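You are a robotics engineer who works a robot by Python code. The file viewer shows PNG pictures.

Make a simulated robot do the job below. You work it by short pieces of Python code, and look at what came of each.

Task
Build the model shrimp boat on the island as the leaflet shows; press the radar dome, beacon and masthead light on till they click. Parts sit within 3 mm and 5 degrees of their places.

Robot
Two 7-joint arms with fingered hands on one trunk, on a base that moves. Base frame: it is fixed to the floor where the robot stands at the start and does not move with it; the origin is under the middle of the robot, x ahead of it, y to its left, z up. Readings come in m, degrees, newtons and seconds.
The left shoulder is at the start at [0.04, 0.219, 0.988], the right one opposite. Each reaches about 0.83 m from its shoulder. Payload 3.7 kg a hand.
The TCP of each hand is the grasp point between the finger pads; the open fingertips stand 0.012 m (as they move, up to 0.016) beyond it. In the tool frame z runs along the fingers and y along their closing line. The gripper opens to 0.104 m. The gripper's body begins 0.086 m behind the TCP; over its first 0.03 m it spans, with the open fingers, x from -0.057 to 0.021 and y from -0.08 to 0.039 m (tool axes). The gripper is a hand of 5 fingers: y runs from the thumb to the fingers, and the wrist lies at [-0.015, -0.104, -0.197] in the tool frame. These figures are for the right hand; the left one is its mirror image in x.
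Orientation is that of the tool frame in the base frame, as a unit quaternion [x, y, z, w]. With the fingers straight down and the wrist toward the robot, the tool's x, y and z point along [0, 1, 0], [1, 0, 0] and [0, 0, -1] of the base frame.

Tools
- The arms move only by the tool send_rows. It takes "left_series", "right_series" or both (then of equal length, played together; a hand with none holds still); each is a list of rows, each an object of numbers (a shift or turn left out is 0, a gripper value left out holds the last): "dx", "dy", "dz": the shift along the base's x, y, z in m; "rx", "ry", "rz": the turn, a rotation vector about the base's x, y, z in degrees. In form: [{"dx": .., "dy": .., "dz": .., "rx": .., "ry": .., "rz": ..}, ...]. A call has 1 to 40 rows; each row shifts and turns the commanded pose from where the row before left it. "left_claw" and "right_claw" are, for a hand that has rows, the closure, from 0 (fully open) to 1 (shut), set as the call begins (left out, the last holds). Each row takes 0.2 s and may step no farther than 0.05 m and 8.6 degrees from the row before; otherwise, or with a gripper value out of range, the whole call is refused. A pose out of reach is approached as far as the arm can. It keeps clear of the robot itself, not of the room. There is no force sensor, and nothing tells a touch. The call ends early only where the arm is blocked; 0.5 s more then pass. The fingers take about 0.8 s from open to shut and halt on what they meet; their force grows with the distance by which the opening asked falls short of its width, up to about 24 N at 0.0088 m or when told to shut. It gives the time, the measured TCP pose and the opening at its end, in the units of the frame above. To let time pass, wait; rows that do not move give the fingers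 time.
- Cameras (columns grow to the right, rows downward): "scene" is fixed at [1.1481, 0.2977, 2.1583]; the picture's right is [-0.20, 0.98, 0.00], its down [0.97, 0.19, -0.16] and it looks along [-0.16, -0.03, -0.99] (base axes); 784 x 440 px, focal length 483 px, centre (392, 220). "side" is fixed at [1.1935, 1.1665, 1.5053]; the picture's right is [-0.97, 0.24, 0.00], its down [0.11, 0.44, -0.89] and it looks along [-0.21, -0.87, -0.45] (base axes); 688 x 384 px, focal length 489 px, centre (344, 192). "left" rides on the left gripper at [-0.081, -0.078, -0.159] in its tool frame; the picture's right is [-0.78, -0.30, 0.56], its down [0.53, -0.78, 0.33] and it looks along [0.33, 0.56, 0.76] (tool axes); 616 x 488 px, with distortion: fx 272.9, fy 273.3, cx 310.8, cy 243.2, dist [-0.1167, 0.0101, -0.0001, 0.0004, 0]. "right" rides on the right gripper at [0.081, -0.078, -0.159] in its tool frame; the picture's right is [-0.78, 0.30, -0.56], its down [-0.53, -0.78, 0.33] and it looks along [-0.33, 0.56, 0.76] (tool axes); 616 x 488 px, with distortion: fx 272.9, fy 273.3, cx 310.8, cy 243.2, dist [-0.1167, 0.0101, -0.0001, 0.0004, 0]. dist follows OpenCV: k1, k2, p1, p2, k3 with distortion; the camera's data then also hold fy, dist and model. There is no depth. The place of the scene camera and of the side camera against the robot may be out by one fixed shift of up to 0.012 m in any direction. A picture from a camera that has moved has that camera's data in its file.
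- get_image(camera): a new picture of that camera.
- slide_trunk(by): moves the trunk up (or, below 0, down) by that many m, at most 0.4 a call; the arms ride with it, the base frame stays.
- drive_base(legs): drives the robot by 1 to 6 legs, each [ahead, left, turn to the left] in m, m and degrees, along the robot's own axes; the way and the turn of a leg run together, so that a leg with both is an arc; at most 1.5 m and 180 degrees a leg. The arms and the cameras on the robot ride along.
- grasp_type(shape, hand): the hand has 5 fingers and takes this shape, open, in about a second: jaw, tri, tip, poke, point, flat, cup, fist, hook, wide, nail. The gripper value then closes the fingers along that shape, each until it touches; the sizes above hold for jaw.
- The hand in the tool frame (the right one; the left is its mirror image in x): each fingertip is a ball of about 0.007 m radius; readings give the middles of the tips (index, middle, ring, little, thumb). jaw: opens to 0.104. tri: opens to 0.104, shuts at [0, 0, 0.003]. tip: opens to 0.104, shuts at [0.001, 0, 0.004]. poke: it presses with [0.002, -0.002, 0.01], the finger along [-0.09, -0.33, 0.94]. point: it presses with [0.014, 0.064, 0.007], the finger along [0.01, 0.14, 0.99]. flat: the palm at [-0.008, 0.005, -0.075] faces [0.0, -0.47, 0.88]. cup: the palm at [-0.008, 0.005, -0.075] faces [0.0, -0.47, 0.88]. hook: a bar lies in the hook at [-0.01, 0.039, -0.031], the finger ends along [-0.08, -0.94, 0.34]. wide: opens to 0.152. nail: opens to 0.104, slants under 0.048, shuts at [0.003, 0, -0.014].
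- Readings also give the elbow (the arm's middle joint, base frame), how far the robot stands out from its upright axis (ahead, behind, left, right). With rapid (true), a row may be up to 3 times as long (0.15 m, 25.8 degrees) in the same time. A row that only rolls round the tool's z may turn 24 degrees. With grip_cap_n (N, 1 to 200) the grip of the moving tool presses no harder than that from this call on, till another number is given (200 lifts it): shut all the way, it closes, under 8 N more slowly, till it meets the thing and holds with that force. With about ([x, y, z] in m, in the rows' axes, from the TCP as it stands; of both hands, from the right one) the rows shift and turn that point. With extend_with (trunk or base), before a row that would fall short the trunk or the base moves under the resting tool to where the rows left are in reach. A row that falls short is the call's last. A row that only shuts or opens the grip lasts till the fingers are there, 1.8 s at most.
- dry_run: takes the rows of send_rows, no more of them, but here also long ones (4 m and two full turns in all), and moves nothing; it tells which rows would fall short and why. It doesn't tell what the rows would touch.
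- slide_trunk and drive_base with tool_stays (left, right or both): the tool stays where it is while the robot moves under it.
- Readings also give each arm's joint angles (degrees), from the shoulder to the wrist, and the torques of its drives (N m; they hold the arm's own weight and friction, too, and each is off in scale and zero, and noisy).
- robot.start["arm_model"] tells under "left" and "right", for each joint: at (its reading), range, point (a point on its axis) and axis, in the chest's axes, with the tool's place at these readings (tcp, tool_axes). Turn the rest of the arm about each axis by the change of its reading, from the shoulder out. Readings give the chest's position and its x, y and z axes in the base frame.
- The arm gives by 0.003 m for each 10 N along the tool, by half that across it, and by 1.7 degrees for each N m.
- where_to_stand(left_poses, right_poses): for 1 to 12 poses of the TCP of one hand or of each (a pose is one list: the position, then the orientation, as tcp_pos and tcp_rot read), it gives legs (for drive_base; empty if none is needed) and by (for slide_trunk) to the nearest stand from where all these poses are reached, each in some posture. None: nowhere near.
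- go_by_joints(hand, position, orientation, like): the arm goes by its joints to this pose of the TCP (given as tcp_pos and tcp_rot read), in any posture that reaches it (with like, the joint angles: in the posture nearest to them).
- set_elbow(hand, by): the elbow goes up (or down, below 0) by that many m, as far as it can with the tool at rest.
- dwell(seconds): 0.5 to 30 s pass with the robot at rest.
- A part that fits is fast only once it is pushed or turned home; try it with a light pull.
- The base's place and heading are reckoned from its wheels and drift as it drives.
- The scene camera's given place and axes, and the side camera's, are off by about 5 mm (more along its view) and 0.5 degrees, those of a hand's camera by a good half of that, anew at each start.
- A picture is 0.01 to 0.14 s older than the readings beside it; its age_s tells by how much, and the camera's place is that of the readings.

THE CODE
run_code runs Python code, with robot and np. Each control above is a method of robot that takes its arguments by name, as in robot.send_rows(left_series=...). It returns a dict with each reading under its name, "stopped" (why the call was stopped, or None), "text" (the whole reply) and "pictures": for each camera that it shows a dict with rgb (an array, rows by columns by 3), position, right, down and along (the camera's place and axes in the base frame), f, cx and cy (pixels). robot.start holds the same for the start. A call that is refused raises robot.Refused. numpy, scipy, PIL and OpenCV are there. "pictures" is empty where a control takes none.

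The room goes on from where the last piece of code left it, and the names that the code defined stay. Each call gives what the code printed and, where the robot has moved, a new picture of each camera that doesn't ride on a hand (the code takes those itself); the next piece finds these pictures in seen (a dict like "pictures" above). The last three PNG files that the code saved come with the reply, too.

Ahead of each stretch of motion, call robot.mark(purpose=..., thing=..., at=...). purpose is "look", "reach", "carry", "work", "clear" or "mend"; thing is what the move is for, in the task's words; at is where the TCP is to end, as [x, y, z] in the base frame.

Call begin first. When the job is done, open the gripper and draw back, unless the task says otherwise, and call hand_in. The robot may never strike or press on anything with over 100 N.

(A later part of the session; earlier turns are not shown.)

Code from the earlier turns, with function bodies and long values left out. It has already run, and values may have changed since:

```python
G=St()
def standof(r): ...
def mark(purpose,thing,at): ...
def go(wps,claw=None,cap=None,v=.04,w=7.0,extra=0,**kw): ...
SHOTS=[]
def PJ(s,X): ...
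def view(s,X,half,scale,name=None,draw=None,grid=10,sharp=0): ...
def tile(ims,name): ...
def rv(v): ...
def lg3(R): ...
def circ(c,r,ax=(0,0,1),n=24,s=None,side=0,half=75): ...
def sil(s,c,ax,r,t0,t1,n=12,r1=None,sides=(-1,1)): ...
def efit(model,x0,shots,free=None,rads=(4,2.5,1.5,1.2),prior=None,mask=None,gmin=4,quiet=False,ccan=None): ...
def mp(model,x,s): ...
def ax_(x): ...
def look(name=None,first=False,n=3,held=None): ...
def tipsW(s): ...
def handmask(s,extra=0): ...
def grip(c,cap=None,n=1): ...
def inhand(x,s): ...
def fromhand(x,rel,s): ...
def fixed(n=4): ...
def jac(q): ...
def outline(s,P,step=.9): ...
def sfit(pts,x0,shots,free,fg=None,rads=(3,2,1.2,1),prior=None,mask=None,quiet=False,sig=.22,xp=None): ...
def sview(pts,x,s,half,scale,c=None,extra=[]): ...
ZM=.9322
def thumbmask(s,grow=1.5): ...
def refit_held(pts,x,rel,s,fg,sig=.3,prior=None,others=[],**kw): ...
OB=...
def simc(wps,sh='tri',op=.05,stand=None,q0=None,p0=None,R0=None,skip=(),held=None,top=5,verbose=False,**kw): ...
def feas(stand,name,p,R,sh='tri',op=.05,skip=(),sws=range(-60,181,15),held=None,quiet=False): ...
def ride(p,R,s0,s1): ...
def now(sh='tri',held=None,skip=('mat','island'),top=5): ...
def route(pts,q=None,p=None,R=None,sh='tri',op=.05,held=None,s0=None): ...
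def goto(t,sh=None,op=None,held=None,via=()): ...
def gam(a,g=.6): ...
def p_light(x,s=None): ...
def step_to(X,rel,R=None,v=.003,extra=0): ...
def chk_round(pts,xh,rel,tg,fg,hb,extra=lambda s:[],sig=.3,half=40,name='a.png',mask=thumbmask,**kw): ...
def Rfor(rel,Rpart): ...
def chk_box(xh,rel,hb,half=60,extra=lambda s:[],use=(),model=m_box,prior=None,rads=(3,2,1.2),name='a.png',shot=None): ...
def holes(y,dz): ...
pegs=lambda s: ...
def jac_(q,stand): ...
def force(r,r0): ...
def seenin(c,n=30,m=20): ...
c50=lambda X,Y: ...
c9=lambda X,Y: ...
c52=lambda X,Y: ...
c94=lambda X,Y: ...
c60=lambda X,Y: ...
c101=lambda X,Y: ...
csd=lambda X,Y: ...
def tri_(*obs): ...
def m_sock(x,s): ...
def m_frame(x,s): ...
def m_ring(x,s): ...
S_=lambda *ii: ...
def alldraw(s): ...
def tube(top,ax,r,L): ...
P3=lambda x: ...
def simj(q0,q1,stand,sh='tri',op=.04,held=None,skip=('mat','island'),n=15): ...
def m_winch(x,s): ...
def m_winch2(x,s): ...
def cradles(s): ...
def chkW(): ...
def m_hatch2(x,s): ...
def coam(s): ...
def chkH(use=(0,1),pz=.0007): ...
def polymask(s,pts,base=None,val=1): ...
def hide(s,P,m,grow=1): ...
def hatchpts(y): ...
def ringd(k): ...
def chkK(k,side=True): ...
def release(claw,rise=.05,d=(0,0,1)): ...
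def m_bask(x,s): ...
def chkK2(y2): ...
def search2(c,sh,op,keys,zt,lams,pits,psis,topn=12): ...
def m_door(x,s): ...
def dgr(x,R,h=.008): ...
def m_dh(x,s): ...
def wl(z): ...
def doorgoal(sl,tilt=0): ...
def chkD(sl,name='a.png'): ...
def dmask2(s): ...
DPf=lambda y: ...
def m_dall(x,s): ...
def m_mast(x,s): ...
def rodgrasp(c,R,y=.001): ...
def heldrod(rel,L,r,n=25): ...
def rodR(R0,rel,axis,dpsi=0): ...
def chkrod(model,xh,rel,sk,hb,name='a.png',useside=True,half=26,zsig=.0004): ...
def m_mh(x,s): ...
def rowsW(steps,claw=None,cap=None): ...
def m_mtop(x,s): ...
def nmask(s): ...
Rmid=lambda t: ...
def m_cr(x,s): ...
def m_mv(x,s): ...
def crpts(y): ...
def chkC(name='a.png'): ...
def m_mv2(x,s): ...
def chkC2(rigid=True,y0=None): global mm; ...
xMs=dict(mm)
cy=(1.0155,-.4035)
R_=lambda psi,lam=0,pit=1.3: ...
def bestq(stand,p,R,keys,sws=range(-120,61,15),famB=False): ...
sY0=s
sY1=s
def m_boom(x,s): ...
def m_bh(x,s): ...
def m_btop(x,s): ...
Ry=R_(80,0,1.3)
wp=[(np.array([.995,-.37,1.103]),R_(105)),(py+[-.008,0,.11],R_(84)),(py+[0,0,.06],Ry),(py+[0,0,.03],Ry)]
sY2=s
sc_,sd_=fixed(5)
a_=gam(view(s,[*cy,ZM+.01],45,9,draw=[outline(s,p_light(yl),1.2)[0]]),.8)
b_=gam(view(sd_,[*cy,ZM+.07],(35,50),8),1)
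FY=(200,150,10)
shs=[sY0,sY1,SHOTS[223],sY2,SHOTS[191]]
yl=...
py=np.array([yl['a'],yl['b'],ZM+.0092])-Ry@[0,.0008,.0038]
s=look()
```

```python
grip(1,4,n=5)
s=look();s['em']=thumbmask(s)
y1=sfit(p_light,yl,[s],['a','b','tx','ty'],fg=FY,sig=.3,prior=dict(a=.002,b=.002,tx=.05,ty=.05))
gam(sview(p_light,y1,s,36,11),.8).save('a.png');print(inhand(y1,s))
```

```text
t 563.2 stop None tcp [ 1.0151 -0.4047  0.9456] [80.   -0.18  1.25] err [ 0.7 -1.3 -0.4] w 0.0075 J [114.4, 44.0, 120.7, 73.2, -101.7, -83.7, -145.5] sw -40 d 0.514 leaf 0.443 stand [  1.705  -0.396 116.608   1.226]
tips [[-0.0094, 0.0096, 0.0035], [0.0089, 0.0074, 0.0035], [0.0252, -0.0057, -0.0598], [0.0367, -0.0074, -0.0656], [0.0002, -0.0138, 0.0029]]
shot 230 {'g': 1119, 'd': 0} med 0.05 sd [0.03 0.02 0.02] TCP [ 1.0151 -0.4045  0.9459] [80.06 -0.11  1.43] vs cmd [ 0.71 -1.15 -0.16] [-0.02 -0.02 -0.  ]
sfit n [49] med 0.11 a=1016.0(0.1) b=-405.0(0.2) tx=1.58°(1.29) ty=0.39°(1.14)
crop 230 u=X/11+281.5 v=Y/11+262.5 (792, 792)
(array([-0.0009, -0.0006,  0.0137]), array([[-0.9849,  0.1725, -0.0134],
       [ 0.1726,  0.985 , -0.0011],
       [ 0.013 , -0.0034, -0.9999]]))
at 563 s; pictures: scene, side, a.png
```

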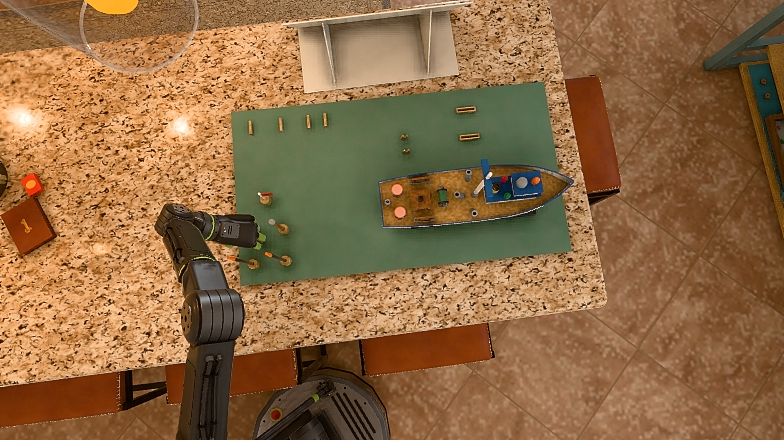

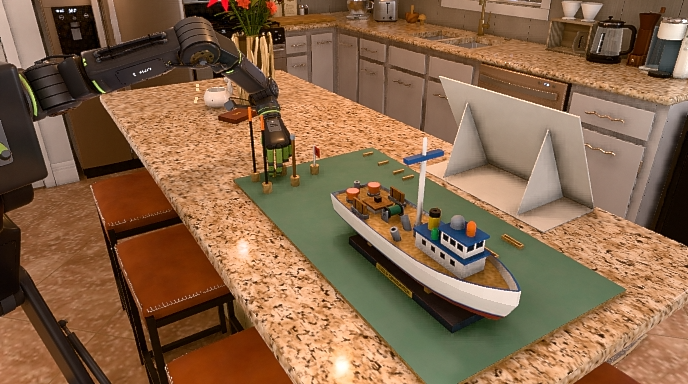

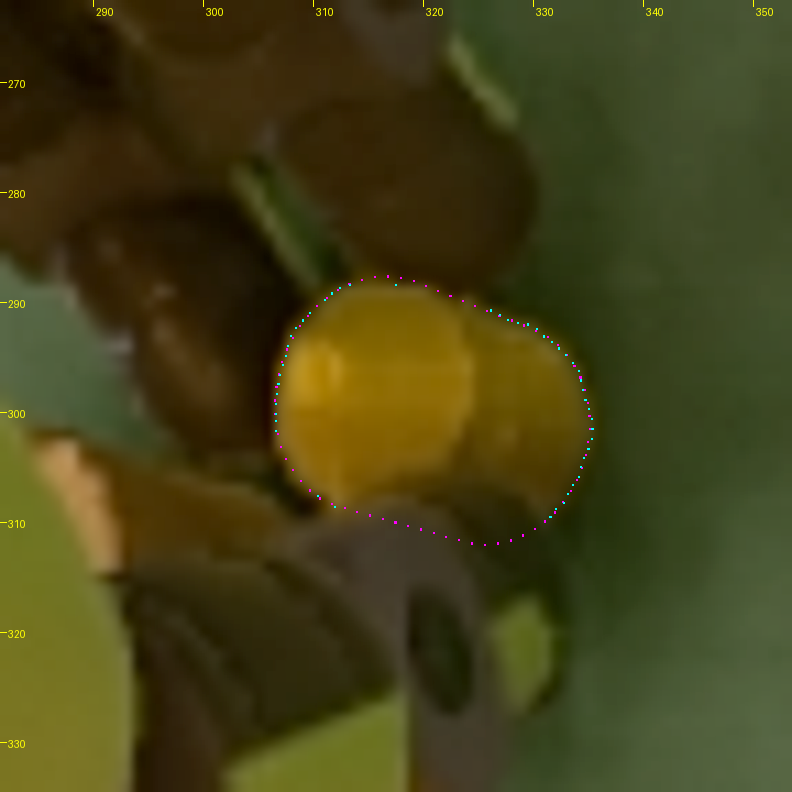

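```python
OB.pop('yellow');relY=inhand(y1,s);xY=dict(y1)
heldY=np.array([np.r_[relY[0]+relY[1]@[0,0,t],.0085] for t in (.005,.013)])
hbY=np.array([relY[0]+relY[1]@[.008*np.cos(t),.008*np.sin(t),z] for t in np.arange(8)*np.pi/4 for z in (0,.02)])
M3=(1.70,.10,112,1.225);st=standof(G.last)
RgY=rodR(G.R,relY,np.array([0,0,1.]),85);mtop=np.array([.969,.1527,1.2115]);pgY=mtop-RgY@relY[0]
pt,Rt=ride(pgY+[.01,-.05,.045],RgY,M3,st);print(pt)
wp=[(G.p+[0,0,.05],G.R),(G.p+[-.003,-.003,.14],G.R),(np.array([1.005,-.40,1.18]),rv(lg3(Rt@G.R.T)*.3)@G.R),(pt,Rt)]
q,_,_=simc(wp,op=.008,held=heldY,skip=('mat','island'),v=.03,verbose=True)
route([M3[:3]],q=q,p=pt,R=Rt,op=.008,held=heldY)
simc([(pgY+[0,0,.008],RgY)],op=.008,held=heldY,stand=M3,q0=q,p0=pgY+[.01,-.05,.045],R0=RgY,skip=('mat','island'));
for nm,c in (('out1',(1.068,-.4045)),('out2',(1.069,-.3245))):
    for psi in (200,230): feas(M3,nm+' %d'%psi,np.array([*c,1.09]),R_(psi,0,4),'tri',.022,skip=(nm,'mat','island'),sws=range(-105,-29,15))
```

```text
[ 0.9848 -0.4519  1.2716]
0 [ 1.015 -0.405  0.96 ] [ 115.   44.  120.   72. -102.  -85. -144.] -40
1 [ 1.015 -0.405  0.99 ] [ 119.   42.  116.   73. -103.  -87. -142.] -41
2 [ 1.015 -0.405  1.019] [ 122.   40.  112.   73. -104.  -90. -141.] -41
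3 [ 1.014 -0.406  1.049] [ 125.   38.  108.   73. -105.  -92. -139.] -42
4 [ 1.013 -0.407  1.078] [ 128.   37.  105.   72. -106.  -95. -136.] -42
5 [ 1.011 -0.407  1.104] [ 130.   35.  102.   73. -105.  -95. -132.] -42
6 [ 1.009 -0.405  1.131] [ 133.   32.   99.   75. -103.  -95. -126.] -43
7 [ 1.008 -0.402  1.156] [ 134.   29.   96.   77. -102.  -93. -119.] -44
8 [ 1.006 -0.4    1.176] [ 135.   27.   94.   78. -100.  -92. -113.] -45
9 [ 1.004 -0.4    1.191] [ 136.   24.   91.   80.  -99.  -90. -107.] -47
10 [ 1.002 -0.402  1.205] [ 136.   22.   89.   82.  -98.  -88. -102.] -48
11 [ 1.    -0.405  1.219] [136.  20.  87.  83. -97. -86. -96.] -50
12 [ 0.997 -0.409  1.232] [136.  18.  85.  84. -96. -84. -90.] -52
13 [ 0.995 -0.414  1.244] [135.  17.  83.  84. -96. -83. -84.] -54
14 [ 0.993 -0.42   1.254] [134.  16.  81.  85. -96. -81. -77.] -56
15 [ 0.991 -0.428  1.262] [133.  15.  79.  85. -96. -79. -71.] -59
16 [ 0.988 -0.437  1.268] [132.  14.  77.  85. -97. -78. -65.] -61
17 [ 0.986 -0.447  1.271] [131.  14.  75.  86. -97. -76. -60.] -64
18 [ 0.985 -0.452  1.272] [130.  14.  74.  86. -97. -75. -57.] -65
rows 19 margin [34. 37. 27. 58. 58. 20. 28.] dmax 0.518 end q [130.  14.  74.  86. -97. -75. -57.] sw -65 | h_boom/middle@0 4.4 h_out1/index@0 24.9 out1/palm@0 28.2 boomcap/ring@1 31.9 boom/middle@0 33.3
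[ 0.454 -0.2   -4.613] base centre to st1 0.267 | arm ('mast', 'index') 59 hand ends [0.98 0.1  1.27]
rows 2 margin [ 43.  34.  67.  57.  69.  42. 117.] dmax 0.471 end q [124.  11.  80.  87. -93. -71. -53.] sw -69 | mast/held@1 4.5 cross/held@1 35.0 funnel/held@1 129.5 dome/held@1 137.1 whroof/held@1 150.2
out1 200 d 0.529 sw [-105] [-105] best -105 25 out2 125 [145.  94.  20.  68. -43. -88. -67.] | hand out2/thumb 60 boomcap/index 86 boom/index 87
out1 230 d 0.504 sw [-105] [-30] best -90 51 out2 118 [117.  79.  60.  77. -66. -64. -45.] | hand out2/thumb 40 boomcap/index 96 boom/index 97
out2 200 d 0.465 sw [-105] [-30] best -75 33 out1 164 [137.  69.  51.  89. -64. -75. -82.] | hand out1/little 24 boomcap/index 42 boom/index 44
out2 230 d 0.446 sw [-105] [-30] best -90 50 cross 145 [102.  65.  74.  94. -66. -65. -47.] | hand out1/middle 33 boomcap/index 50 boom/index 51
at 563 s; pictures: none, as the robot has not moved
```

```python
mark('carry','masthead light',pgY+[0,0,-.01])
p0=G.p.copy()
go([(p0+[0,0,.025],G.R)],v=.01)
s=look(held=hbY);s['em']=thumbmask(s)
y=refit_held(p_light,xY,relY,s,FY,prior=dict(a=.001,b=.001,z=.001,tx=.06,ty=.06));print(inhand(y,s))
gam(sview(p_light,y,s,36,9),.8).save('b.png')
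if G.last['left_gripper_width']>.005:
    go(wp[1:],v=.035,w=8)
    s=look(held=hbY);s['em']=thumbmask(s);sc_,sd_=fixed(5)
    y=refit_held(p_light,xY,relY,s,FY,prior=dict(a=.001,b=.001,z=.001,tx=.06,ty=.06));print(inhand(y,s))
    gam(sview(p_light,y,s,36,9),.8).save('a.png')
```

```text
t 564.4 stop None tcp [ 1.0157 -0.404   0.9702] [80.01 -0.07  1.26] err [ 0.6  0.6 -0.7] w 0.0075 J [117.2, 42.1, 117.1, 74.4, -102.2, -85.9, -144.5] sw -41 d 0.510 leaf 0.441 stand [  1.705  -0.396 116.613   1.226]
shot 231 {'g': 1073, 'd': 0} med 0.05 sd [0.04 0.02 0.02] TCP [ 1.015  -0.4044  0.9702] [80.03 -0.1   1.44] vs cmd [-0.08  0.14 -0.69] [ 0.01  0.01 -0.02]
sfit n [57] med 0.10 a=1015.9(0.3) b=-404.7(0.4) z=956.4(0.8) tx=2.09°(1.65) ty=-0.16°(1.29)
(array([-0.0009, -0.0005,  0.0138]), array([[-0.9849,  0.173 , -0.0053],
       [ 0.173 ,  0.9848, -0.0113],
       [ 0.0033, -0.0121, -0.9999]]))
crop 231 u=X/9+281.5 v=Y/9+262.5 (648, 648)
t 568.1 stop None tcp [ 0.9837 -0.4505  1.2724] [169.49  -0.47  -0.35] err [-1.2  1.4  0.8] w 0.0081 J [129.4, 13.9, 72.5, 86.5, -97.0, -76.8, -57.4] sw -66 d 0.472 leaf 0.586 stand [  1.705  -0.396 116.614   1.225]
shot 232 {'g': 698, 'd': 0} med 0.11 sd [0.15 0.17 0.09] TCP [ 0.9837 -0.4527  1.272 ] [169.47  -0.46  -0.26] vs cmd [-1.12 -0.82  0.4 ] [-0.34 -0.14 -0.21]
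sfit n [62] med 0.13 a=984.4(0.4) b=-452.1(0.3) z=1258.2(0.8) tx=0.10°(1.58) ty=0.77°(1.64)
(array([-0.0007, -0.0005,  0.0138]), array([[-0.1826, -0.9831, -0.0087],
       [-0.983 ,  0.1827, -0.0181],
       [ 0.0194,  0.0052, -0.9998]]))
crop 232 u=X/9+281.5 v=Y/9+262.5 (648, 648)
at 568 s; pictures: scene, side, b.png, a.png
```

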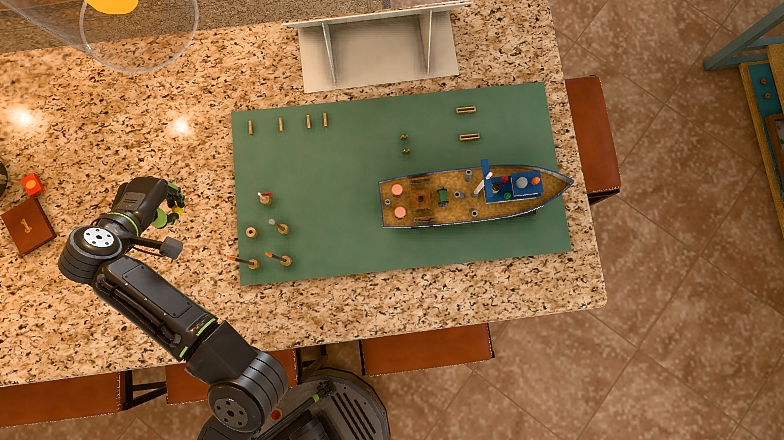

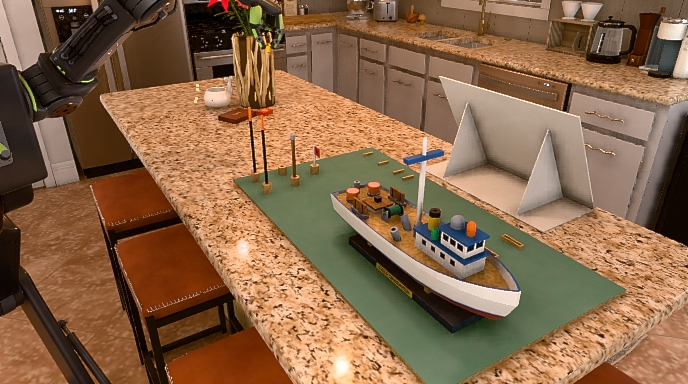

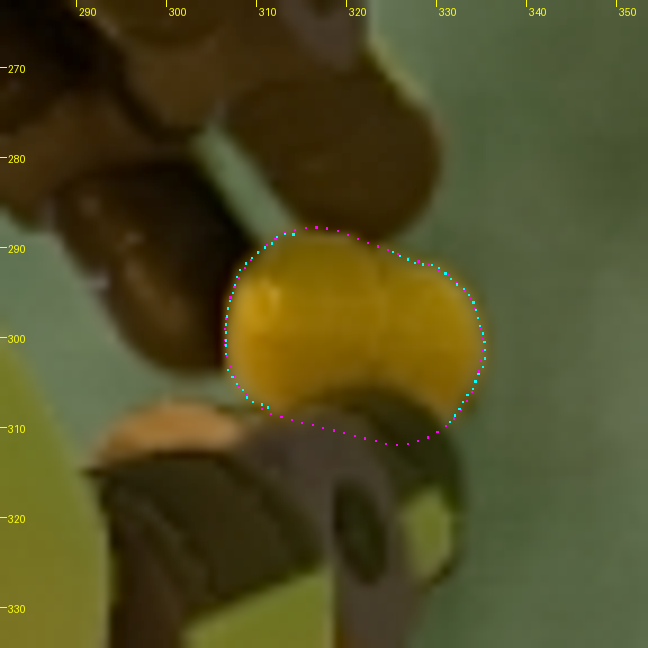

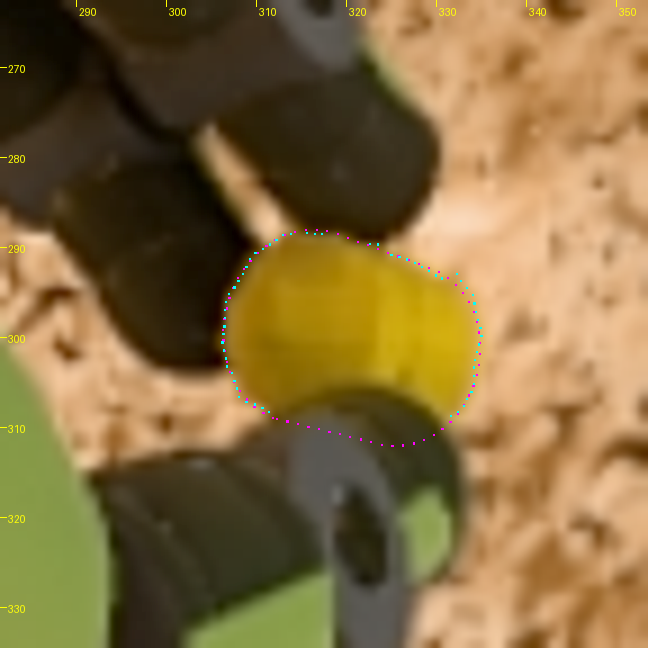

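```python
xY=sfit(p_light,dict(yl),[SHOTS[230]],['a','b'],fg=FY,sig=.3);relY=inhand(xY,SHOTS[230]);print(relY)
r=goto((1.703,.10,112),held=heldY)
s=look(first=True,held=hbY);print(standof(G.last));sc_,sd_=fixed(5)
def m_mt(x,s):
    ax=ax_(x);c=P3(x)
    o=sil(s,c,ax,x['r2'],x['Ls']+.014,x['L']-.002,14)+[circ(c+ax*x['L'],x['r2'],ax,14,s,-1,60)]
    return o+sil(s,c,ax,x['r'],.04,x['Ls']-.025,20)
mm=efit(m_mt,xMs,[s,sd_],['z','tx','ty'],rads=(2,1.5,1.2),mask={s['id']:handmask(s)});mtop=P3(mm)+ax_(mm)*mm['L'];print(mtop)
a_=gam(view(s,mtop,(70,50),6,draw=[mp(m_mt,mm,s)]),.8);b_=gam(view(sd_,mtop,(30,40),8,draw=[mp(m_mt,mm,sd_)]),1);tile([a_,b_],'a.png')
```

```text
sfit n [50] med 0.13 a=1016.0(0.1) b=-405.2(0.1)
(array([-0.001 , -0.0008,  0.0137]), array([[-0.985 ,  0.1727, -0.002 ],
       [ 0.1726,  0.9847,  0.0249],
       [ 0.0062,  0.0242, -0.9997]]))
[ 0.453 -0.203 -4.614] base centre to st1 0.269 | arm ('mast', 'index') 60 hand ends [0.98 0.1  1.27]
drive t 571.7 None 
t 571.7 stop None tcp [0.9857 0.0897 1.2724] [164.95  -0.48  -0.33] err [0. 0. 0.] w 0.0081 J [129.2, 13.7, 72.5, 86.7, -97.0, -76.7, -57.1] sw -67 d 0.471 leaf 0.535 stand [  1.704   0.082 111.714   1.226]
shot 233 {'g': 455, 'd': 30} med 0.15 sd [0.15 0.14 0.09] TCP [0.982  0.1058 1.2716] [165.05  -0.33  -0.28] vs cmd [-3.24  0.1  -0.8 ] [-0.13  0.09  0.1 ]
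(np.float64(1.699476867560847), np.float64(0.09972534992169245), 111.76952739701525, np.float64(1.2261))
fit n [56, 75] med 0.12 z=1022.7(0.6) tx=-0.17°(0.02) ty=0.07°(0.08)
[0.9692 0.153  1.2111]
crop 233 u=X/6+310.5 v=Y/6+211.5 (840, 600)
crop side* u=X/8+393.5 v=Y/8+97.5 (480, 640)
at 572 s; pictures: scene, side, a.png
```

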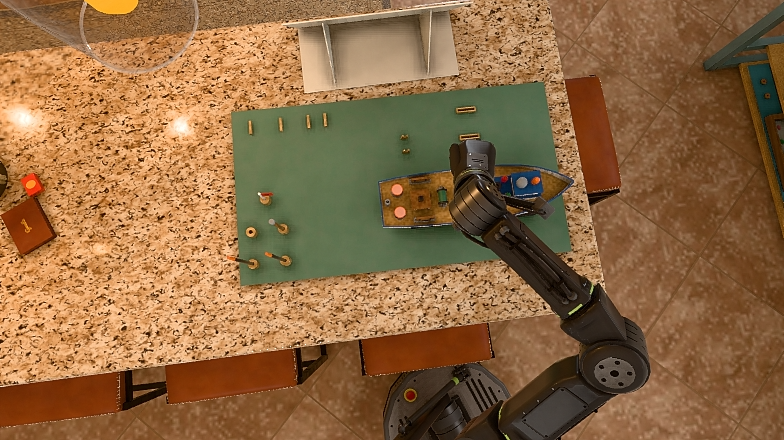

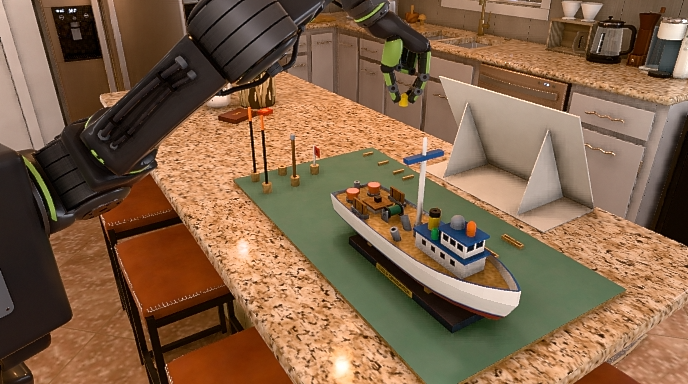

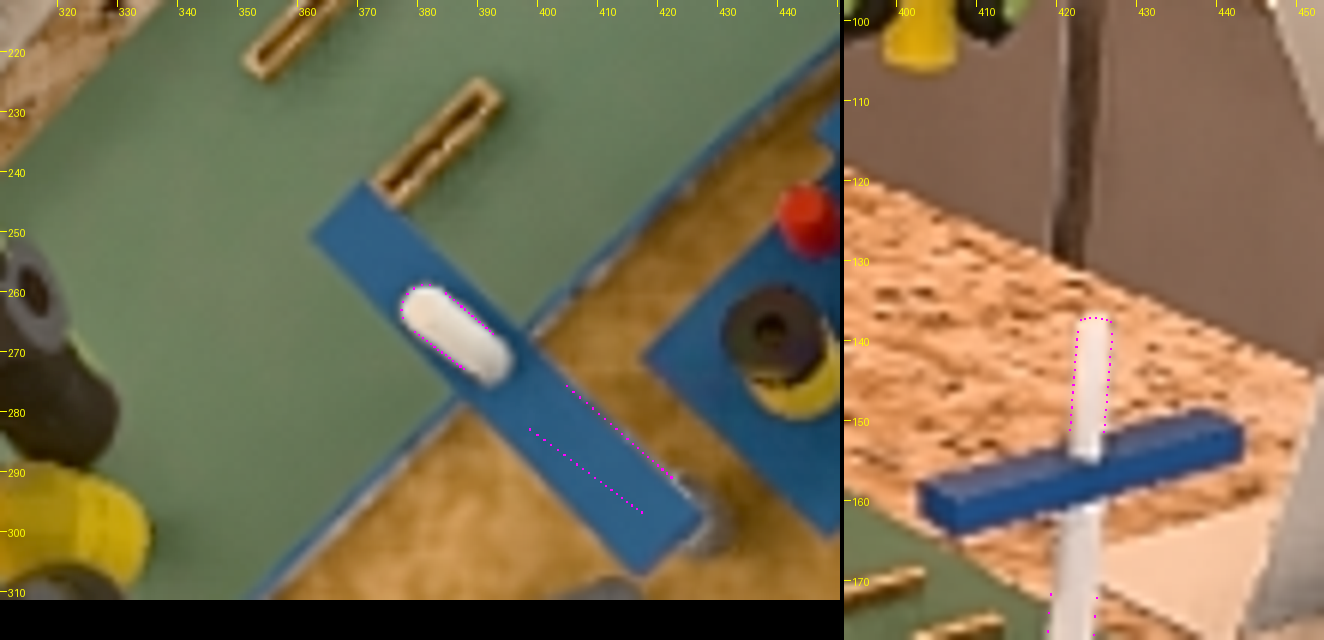

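```python
mtop=np.array([.969,.1528,1.2112])
RgY=rodR(G.R,relY,np.array([0,0,1.]),0);pgY=mtop-RgY@relY[0]
wp=[(pgY+[.002,-.008,.022],RgY),(pgY+[0,0,.007],RgY)]
simc(wp,op=.008,held=heldY,skip=('mat','island'),v=.02)
go(wp,v=.02);r00=G.last
def m_mt(x,s):
    ax=ax_(x);c=P3(x)
    o=sil(s,c,ax,x['r2'],x['Ls']+.012,x['L']-.002,18)
    if 'dist' not in s: o+=[circ(c+ax*x['L'],x['r2'],ax,14,s,-1,60)]+sil(s,c,ax,x['r'],.04,x['Ls']-.012,20)
    else: o+=[circ(c+ax*(x['Ls']+.008),x['r2']+.0002,ax,14,s,1,60)]
    return o
def chkY(name='a.png',on=False):
    global mm
    s=look(held=hbY);s['em']=thumbmask(s);sd=fixed(8)[1];y0=fromhand(xY,relY,s);y0['yaw']=0
    y=sfit(p_light,y0,[s],['a','b','z','tx','ty'],fg=FY,sig=.3,prior=dict(a=.0006,b=.0006,z=.0004,tx=.03,ty=.03))
    u=PJ(sd,P3(y0))[0];ms=np.zeros(sd['rgb'].shape[:2],np.uint8);ms[int(u[1]-4):int(u[1]+6)]=1;sd['em']=ms
    y2=sfit(p_light,y0,[s,sd],['a','b','z','tx','ty'],fg=FY,sig=.3,rads=(2,1.2,1),prior=dict(a=.001,b=.001,z=.001,tx=.03,ty=.03));sd.pop('em')
    LP=p_light(y);mk=hide(s,LP,thumbmask(s));ms=np.ones(sd['rgb'].shape[:2],np.uint8);ms[:int(u[1]+3)]=0
    mm=efit(m_mt,mm,[s,sd],['tx','ty'],rads=(2,1.5,1.2),mask={s['id']:mk,sd['id']:ms},prior=dict(tx=.005,ty=.005));top=P3(mm)+ax_(mm)*mm['L']
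    for nm,k in(('rigid',y0),('hand',y),('both',y2)): print(nm,'bottom - mast top',np.round((P3(k)-top)*1e3,2),np.round(np.degrees([k['tx'],k['ty']]),1))
    print('top',top)
    a_=gam(view(s,P3(y0),(40,36),10,draw=[outline(s,p_light(y2),1.2)[0],mp(m_mt,mm,s)]),.8)
    b_=gam(view(sd,P3(y0)+[0,0,-.005],(22,22),16,draw=[outline(sd,p_light(y2),.7)[0],mp(m_mt,mm,sd)]),1);tile([a_,b_],name);return y2,s,sd
mm=dict(mm,z=1.0228)
y,s,sd_=chkY()
```

```text
rows 5 margin [ 42.  33.  68.  54.  68.  39. 116.] dmax 0.472 end q [122.  10.  79.  90. -91. -71. -55.] sw -70 | mast/held@4 3.2 cross/held@4 33.7 funnel/held@4 128.2 dome/held@4 136.0 whroof/held@4 149.0
t 573.2 stop None tcp [0.9685 0.152  1.2312] [165.33  -0.18   1.29] err [ 0.2  0.  -0.7] w 0.0081 J [122.3, 10.7, 77.9, 89.8, -90.6, -71.7, -55.7] sw -71 d 0.461 leaf 0.504 stand [  1.7     0.1   111.77    1.224]
shot 234 {'g': 475, 'd': 61} med 0.12 sd [0.1  0.13 0.07] TCP [0.9681 0.1507 1.232 ] [165.04  -0.21   1.27] vs cmd [-0.12 -1.21  0.16] [ 0.05 -0.18 -0.01]
sfit n [54] med 0.12 a=968.7(0.3) b=151.5(0.2) z=1218.4(0.4) tx=0.59°(0.99) ty=0.64°(1.24)
sfit n [54, 22] med 0.13 a=968.7(0.3) b=151.5(0.2) z=1218.4(0.6) tx=0.54°(1.06) ty=0.68°(1.30)
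fit n [36, 83] med 0.15 tx=-0.07°(0.04) ty=-0.10°(0.06)
rigid bottom - mast top [ 0.26 -1.03  7.16] [ 0.1 -0.2]
hand bottom - mast top [ 0.07 -1.11  7.18] [0.6 0.6]
both bottom - mast top [ 0.07 -1.11  7.18] [0.5 0.7]
top [0.9687 0.1526 1.2112]
crop 234 u=X/10+285.5 v=Y/10+265.5 (800, 720)
crop side* u=X/16+401.5 v=Y/16+113.5 (704, 704)
at 573 s; pictures: scene, side, a.png
```

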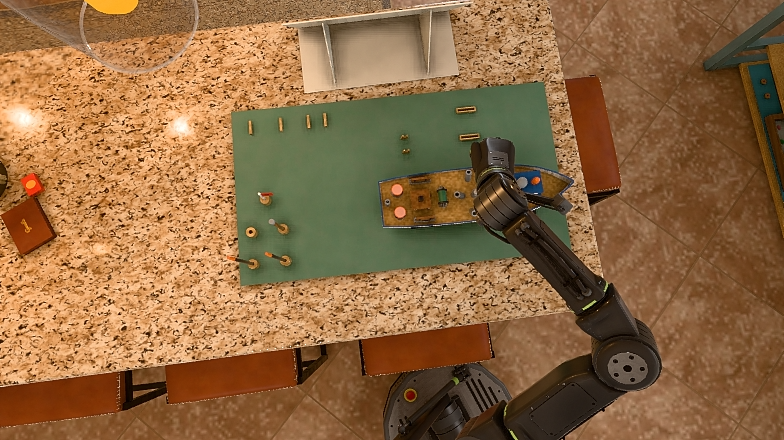

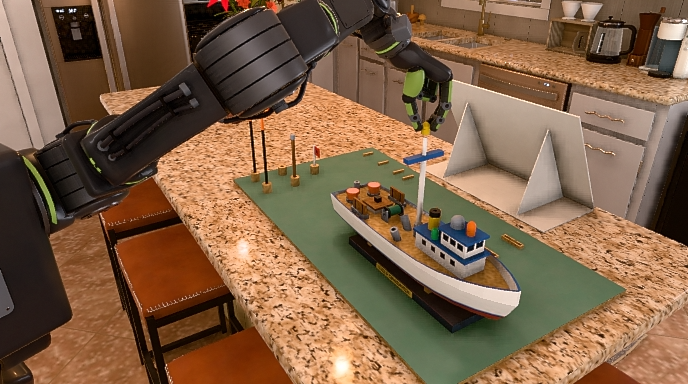

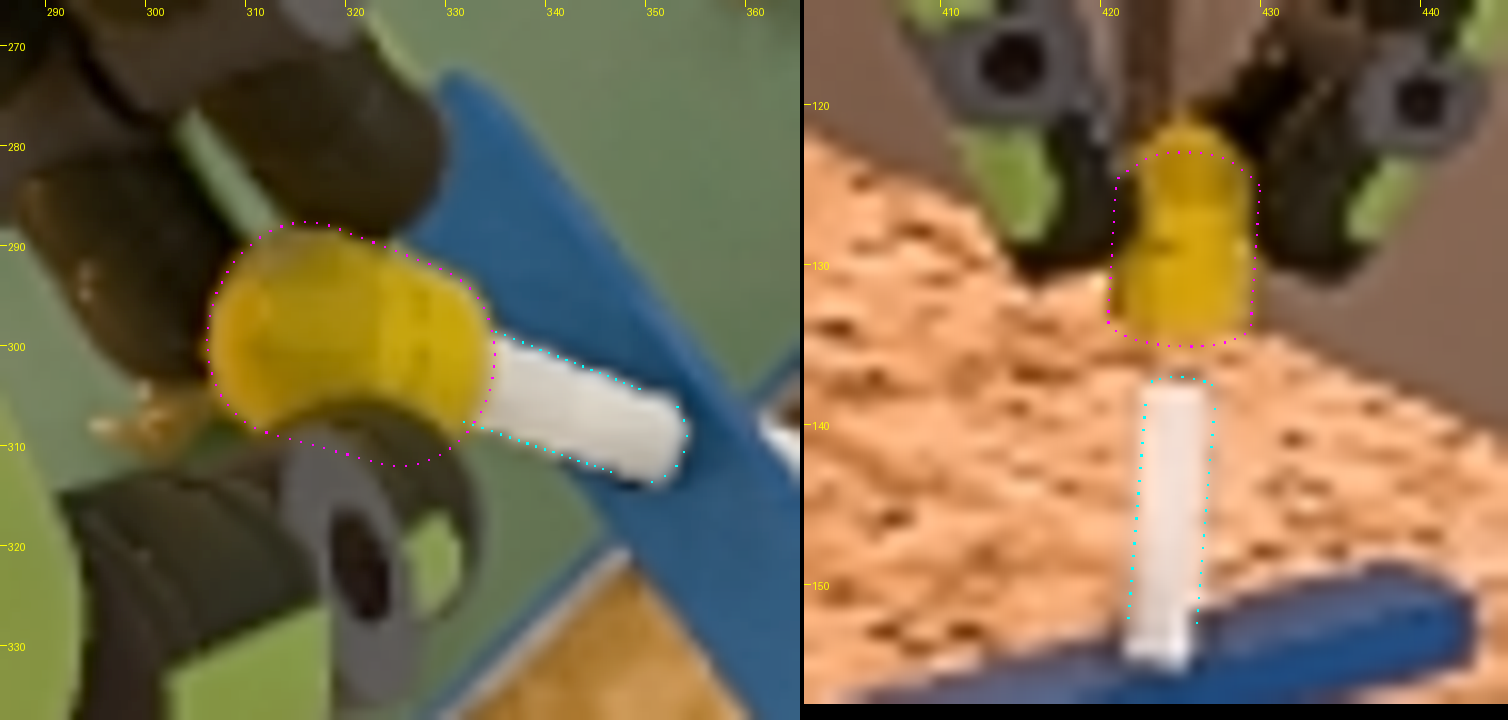

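```python
rowsW([(0,.0005,-.002),(0,.0004,-.002),(0,0,-.0015)])
y,s,sd_=chkY()
```

```text
t 574.2 stop None tcp [0.9697 0.152  1.2262] [165.22  -0.18   1.29] err [ 1.6  0.3 -0.3] w 0.0081 J [121.8, 10.5, 78.4, 90.6, -90.0, -71.2, -56.3] sw -71 d 0.458 leaf 0.502 stand [  1.699   0.098 111.659   1.224]
shot 235 {'g': 474, 'd': 69} med 0.09 sd [0.09 0.12 0.07] TCP [0.9685 0.1512 1.2264] [165.04  -0.21   1.22] vs cmd [ 0.37 -0.41 -0.19] [-0.01 -0.05 -0.  ]
sfit n [57] med 0.12 a=969.1(0.3) b=152.0(0.2) z=1212.7(0.4) tx=0.89°(0.90) ty=1.09°(1.21)
sfit n [58, 21] med 0.13 a=969.2(0.3) b=152.0(0.2) z=1212.9(0.5) tx=0.73°(0.95) ty=1.43°(1.24)
fit n [26, 74] med 0.15 tx=0.01°(0.04) ty=-0.22°(0.06)
rigid bottom - mast top [ 1.03 -0.28  1.47] [ 0.  -0.2]
hand bottom - mast top [ 0.81 -0.39  1.47] [0.9 1.1]
both bottom - mast top [ 0.88 -0.33  1.69] [0.7 1.4]
top [0.9683 0.1524 1.2112]
crop 235 u=X/10+285.5 v=Y/10+265.5 (800, 720)
crop side* u=X/16+401.5 v=Y/16+116.5 (704, 704)
at 574 s; pictures: scene, side, a.png
```

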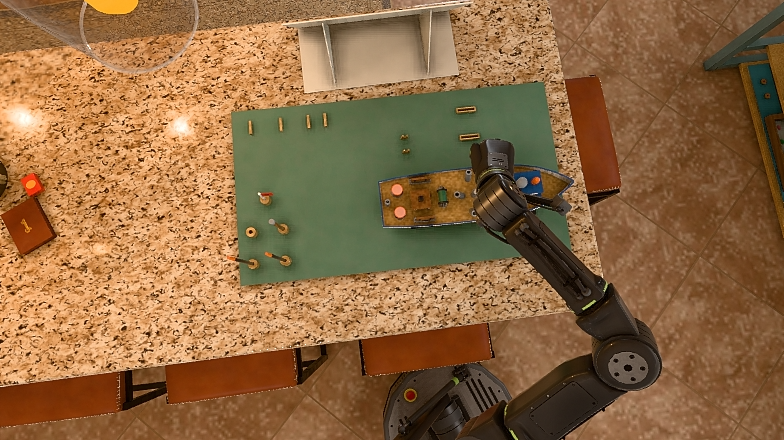

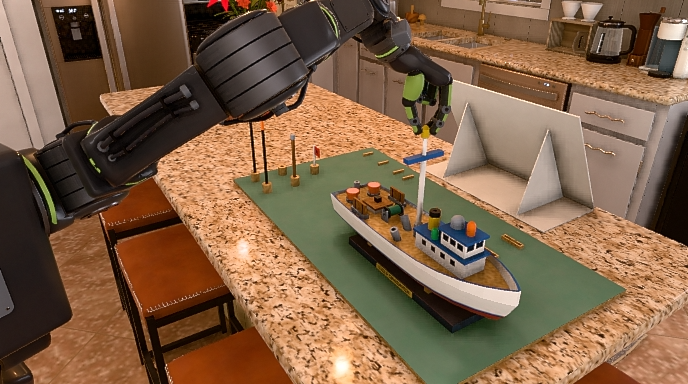

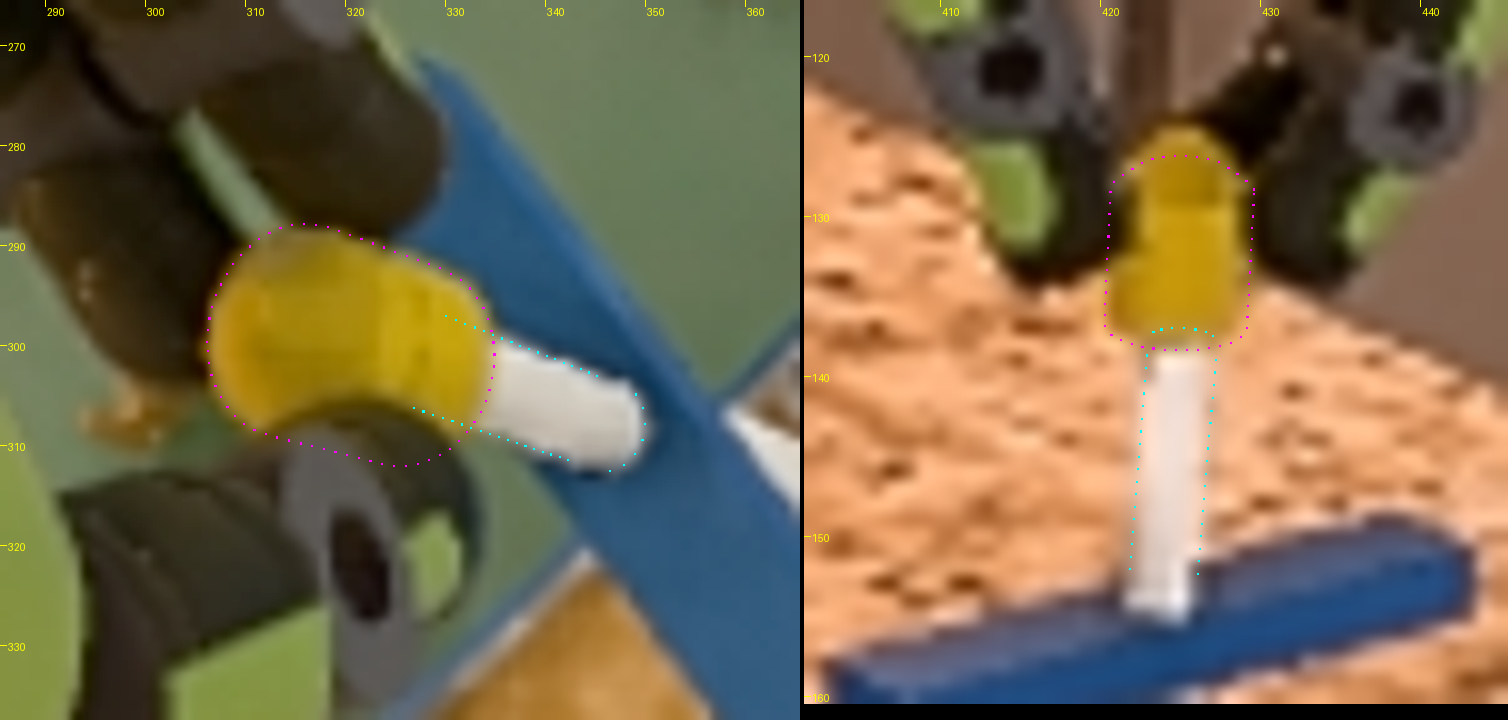

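```python
r0=G.last
rowsW([(-.0004,.0004,-.0004),(0,0,-.001),(0,0,-.0012),(0,0,-.0014),(0,0,-.0015)])
y,s,sd_=chkY();print(force(G.last,r0))
```

```text
t 575.4 stop None tcp [0.9681 0.1521 1.2224] [165.18  -0.18   1.29] err [0.  0.5 1.5] w 0.0082 J [121.4, 10.6, 78.8, 90.8, -89.5, -70.9, -56.5] sw -71 d 0.457 leaf 0.499 stand [  1.699   0.098 111.621   1.224]
shot 236 {'g': 437, 'd': 69} med 0.09 sd [0.09 0.12 0.07] TCP [0.9679 0.1521 1.2227] [165.03  -0.23   1.29] vs cmd [-0.23  0.51  1.87] [ 0.04  0.06 -0.01]
sfit n [58] med 0.13 a=968.4(0.3) b=153.0(0.2) z=1209.2(0.4) tx=1.82°(0.92) ty=-0.13°(1.27)
sfit n [55, 19] med 0.13 a=969.0(0.3) b=153.3(0.2) z=1210.3(0.5) tx=1.13°(0.95) ty=0.45°(1.33)
fit n [23, 68] med 0.13 tx=-0.28°(0.04) ty=-0.03°(0.05)
rigid bottom - mast top [-0.24 -0.31 -2.16] [ 0.1 -0.2]
hand bottom - mast top [-0.5  -0.28 -2.02] [ 1.8 -0.1]
both bottom - mast top [ 0.09  0.01 -0.92] [1.1 0.4]
top [0.9689 0.1533 1.2112]
crop 236 u=X/10+285.5 v=Y/10+265.5 (800, 720)
crop side* u=X/16+401.5 v=Y/16+118.5 (704, 704)
(array([-0.9, -1.1, -3.1]), np.float64(-3.2))
at 575 s; pictures: scene, side, a.png
```

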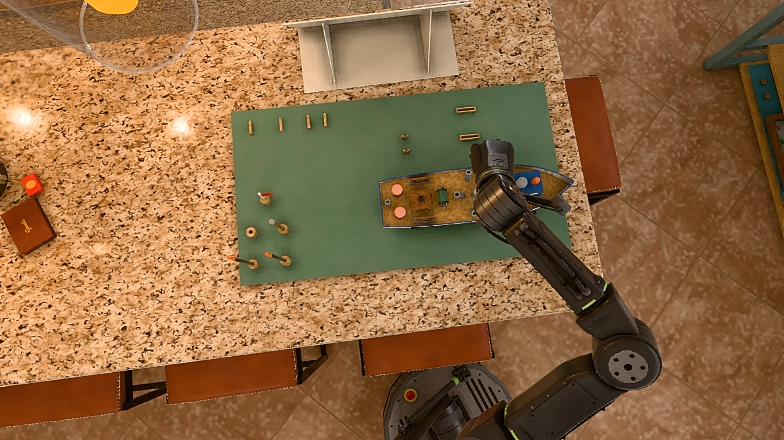

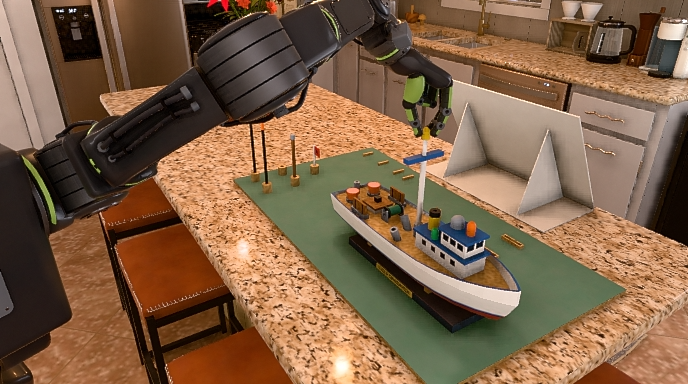

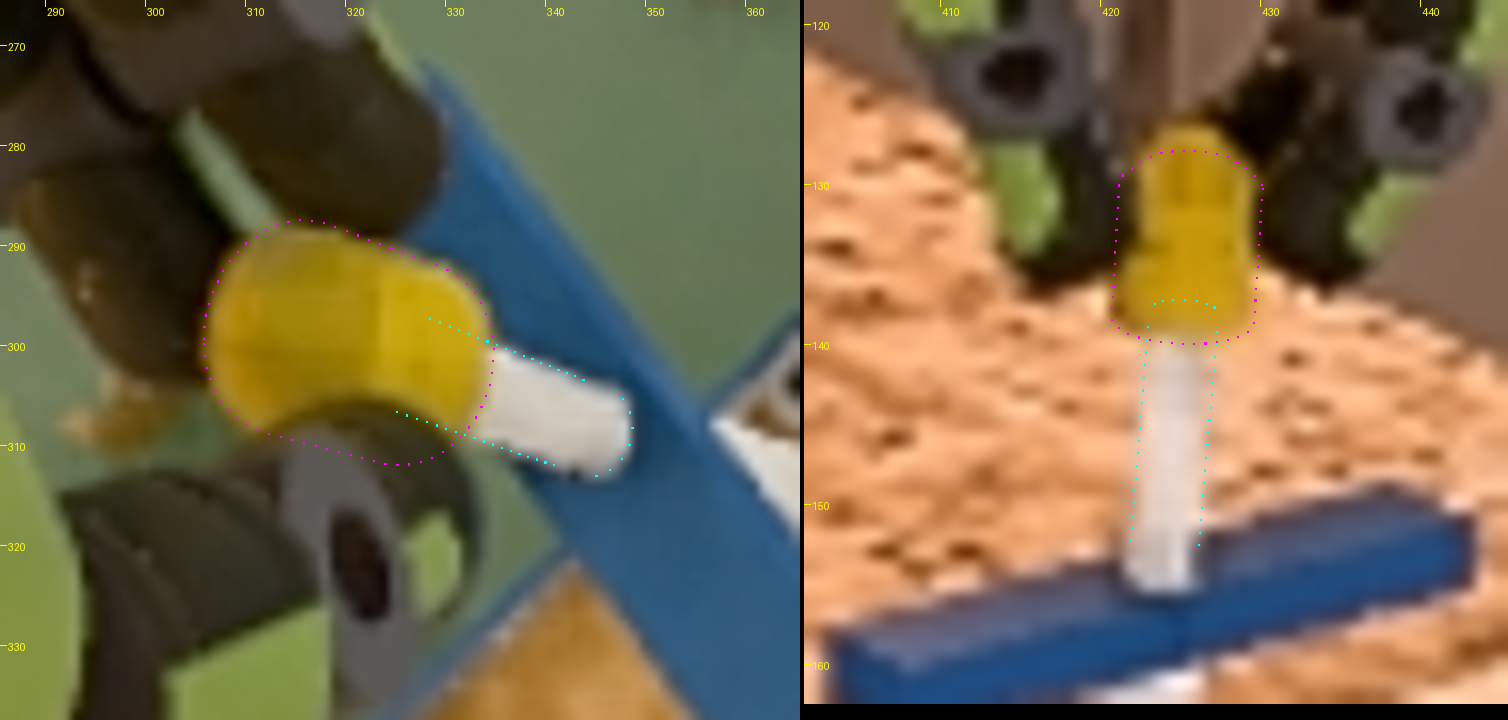

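```python
mark('work','masthead light',G.p+[0,0,-.008])
rowsW([(0,0,0),(0,0,-.001),(0,0,-.001),(0,0,-.001)],claw=1,cap=15)
y,s,sd_=chkY();print(force(G.last,r0),G.last['left_fingertips'])
```

```text
t 576.5 stop None tcp [0.9686 0.1532 1.2206] [165.16  -0.26   1.37] err [0.7 1.  0.9] w 0.0058 J [121.2, 10.6, 79.0, 91.3, -89.1, -70.7, -56.8] sw -71 d 0.455 leaf 0.499 stand [  1.699   0.097 111.6     1.225]
shot 237 {'g': 435, 'd': 70} med 0.09 sd [0.09 0.12 0.07] TCP [0.9686 0.152  1.2202] [165.08  -0.28   1.35] vs cmd [ 0.67 -0.19  0.48] [0.05 0.04 0.05]
sfit n [48] med 0.18 a=967.7(0.3) b=152.8(0.2) z=1206.9(0.4) tx=-0.53°(1.09) ty=-0.74°(1.37)
sfit n [49, 20] med 0.19 a=968.2(0.4) b=153.0(0.2) z=1207.8(0.6) tx=-1.45°(1.12) ty=0.14°(1.38)
fit n [21, 65] med 0.13 tx=-0.17°(0.04) ty=-0.17°(0.05)
rigid bottom - mast top [ 0.88 -0.11 -4.68] [ 0.1 -0.1]
hand bottom - mast top [-0.7  -0.19 -4.33] [-0.5 -0.7]
both bottom - mast top [-0.26  0.04 -3.36] [-1.5  0.1]
top [0.9684 0.1529 1.2112]
crop 237 u=X/10+285.5 v=Y/10+265.5 (800, 720)
crop side* u=X/16+401.5 v=Y/16+120.5 (704, 704)
(array([-1.7, -0.4, -4.9]), np.float64(-4.7)) [[-0.0094, 0.0096, 0.0035], [0.0093, 0.0067, 0.0046], [0.0257, -0.004, -0.0647], [0.037, -0.0056, -0.0707], [0.0001, -0.0106, 0.0016]]
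at 577 s; pictures: scene, side, a.png
```

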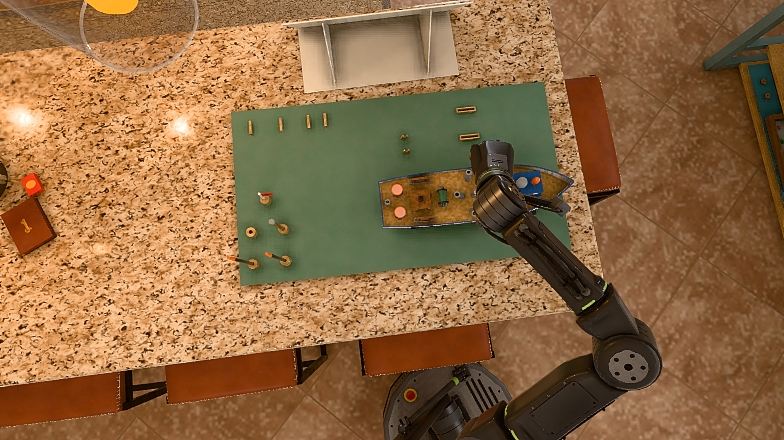

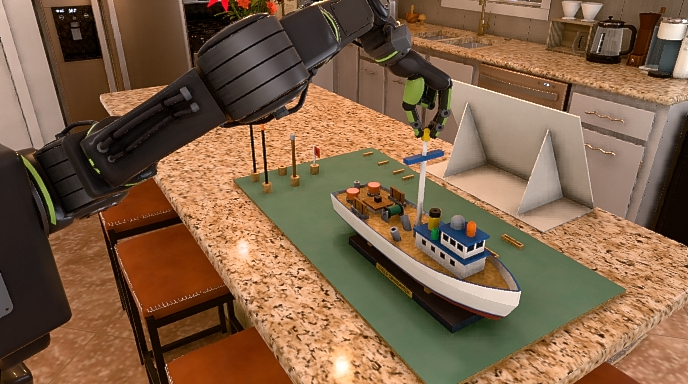

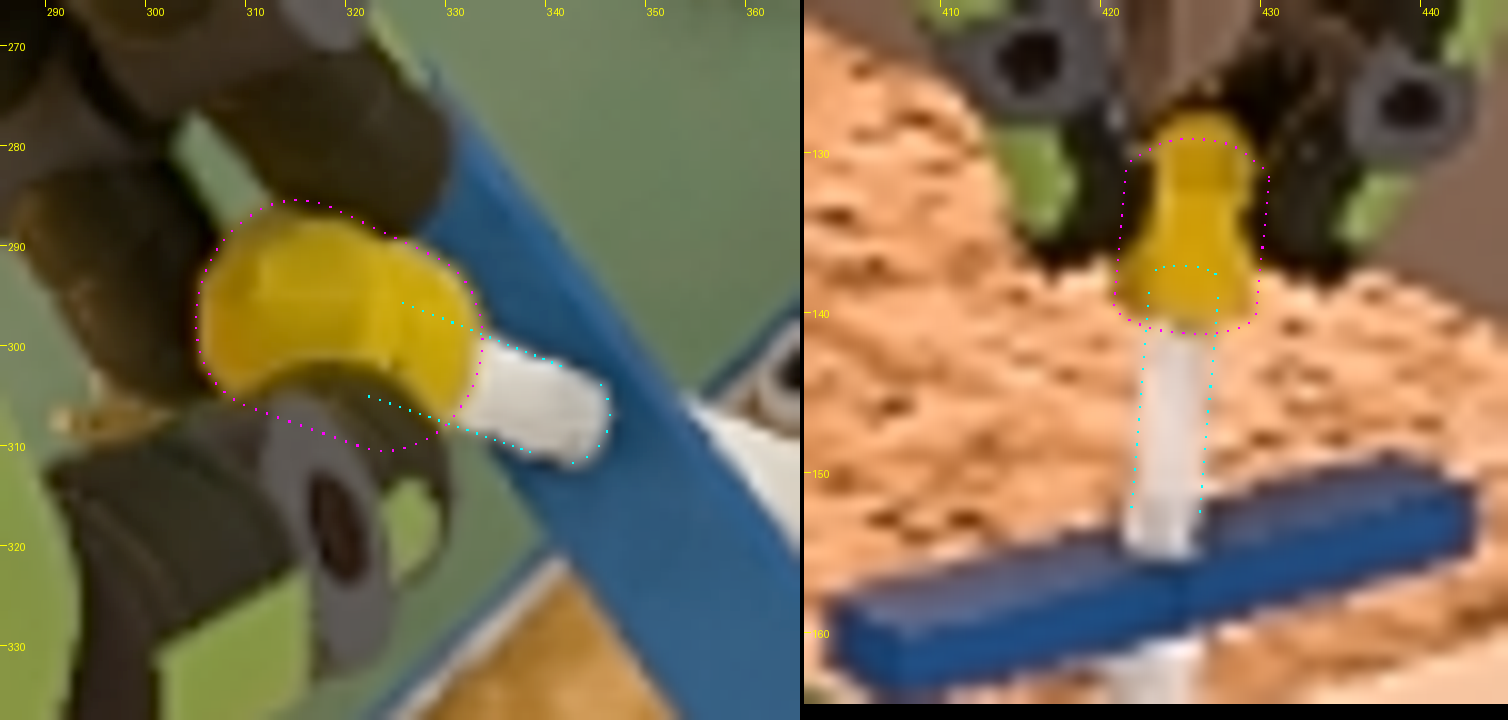

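```python
rowsW([(0,0,-.0012),(0,0,-.0013),(0,0,-.0013),(0,0,-.0012)])
y,s,sd_=chkY();print(force(G.last,r0),G.last['left_fingertips'])
```

```text
t 577.8 stop None tcp [0.9692 0.1535 1.2183] [164.99  -0.18   1.46] err [0.6 1.5 3.1] w 0.0063 J [120.9, 10.4, 79.3, 91.6, -88.6, -70.5, -57.1] sw -71 d 0.454 leaf 0.498 stand [  1.699   0.097 111.59    1.225]
shot 238 {'g': 438, 'd': 70} med 0.09 sd [0.09 0.12 0.07] TCP [0.9689 0.1531 1.2179] [165.07  -0.27   1.5 ] vs cmd [0.29 1.15 2.67] [ 0.03  0.15 -0.02]
sfit n [53] med 0.13 a=968.2(0.3) b=153.6(0.2) z=1204.5(0.4) tx=0.43°(0.94) ty=-0.11°(1.34)
sfit n [52, 19] med 0.19 a=968.8(0.4) b=154.0(0.2) z=1205.8(0.6) tx=-0.41°(0.97) ty=0.88°(1.34)
fit n [18, 60] med 0.15 tx=-0.50°(0.05) ty=-0.02°(0.06)
rigid bottom - mast top [ 0.65 -0.05 -7.01] [0.2 0. ]
hand bottom - mast top [-0.77 -0.41 -6.69] [ 0.4 -0.1]
both bottom - mast top [-0.12 -0.07 -5.35] [-0.4  0.9]
top [0.9689 0.154  1.2112]
crop 238 u=X/10+285.5 v=Y/10+265.5 (800, 720)
crop side* u=X/16+401.5 v=Y/16+121.5 (704, 704)
(array([ 0.1,  0.4, -8.5]), np.float64(-8.4)) [[-0.0086, 0.0087, 0.004], [0.0088, 0.0057, 0.0041], [0.0257, -0.004, -0.0647], [0.0375, -0.0058, -0.0703], [0.0005, -0.0119, 0.0017]]
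at 578 s; pictures: scene, side, a.png
```

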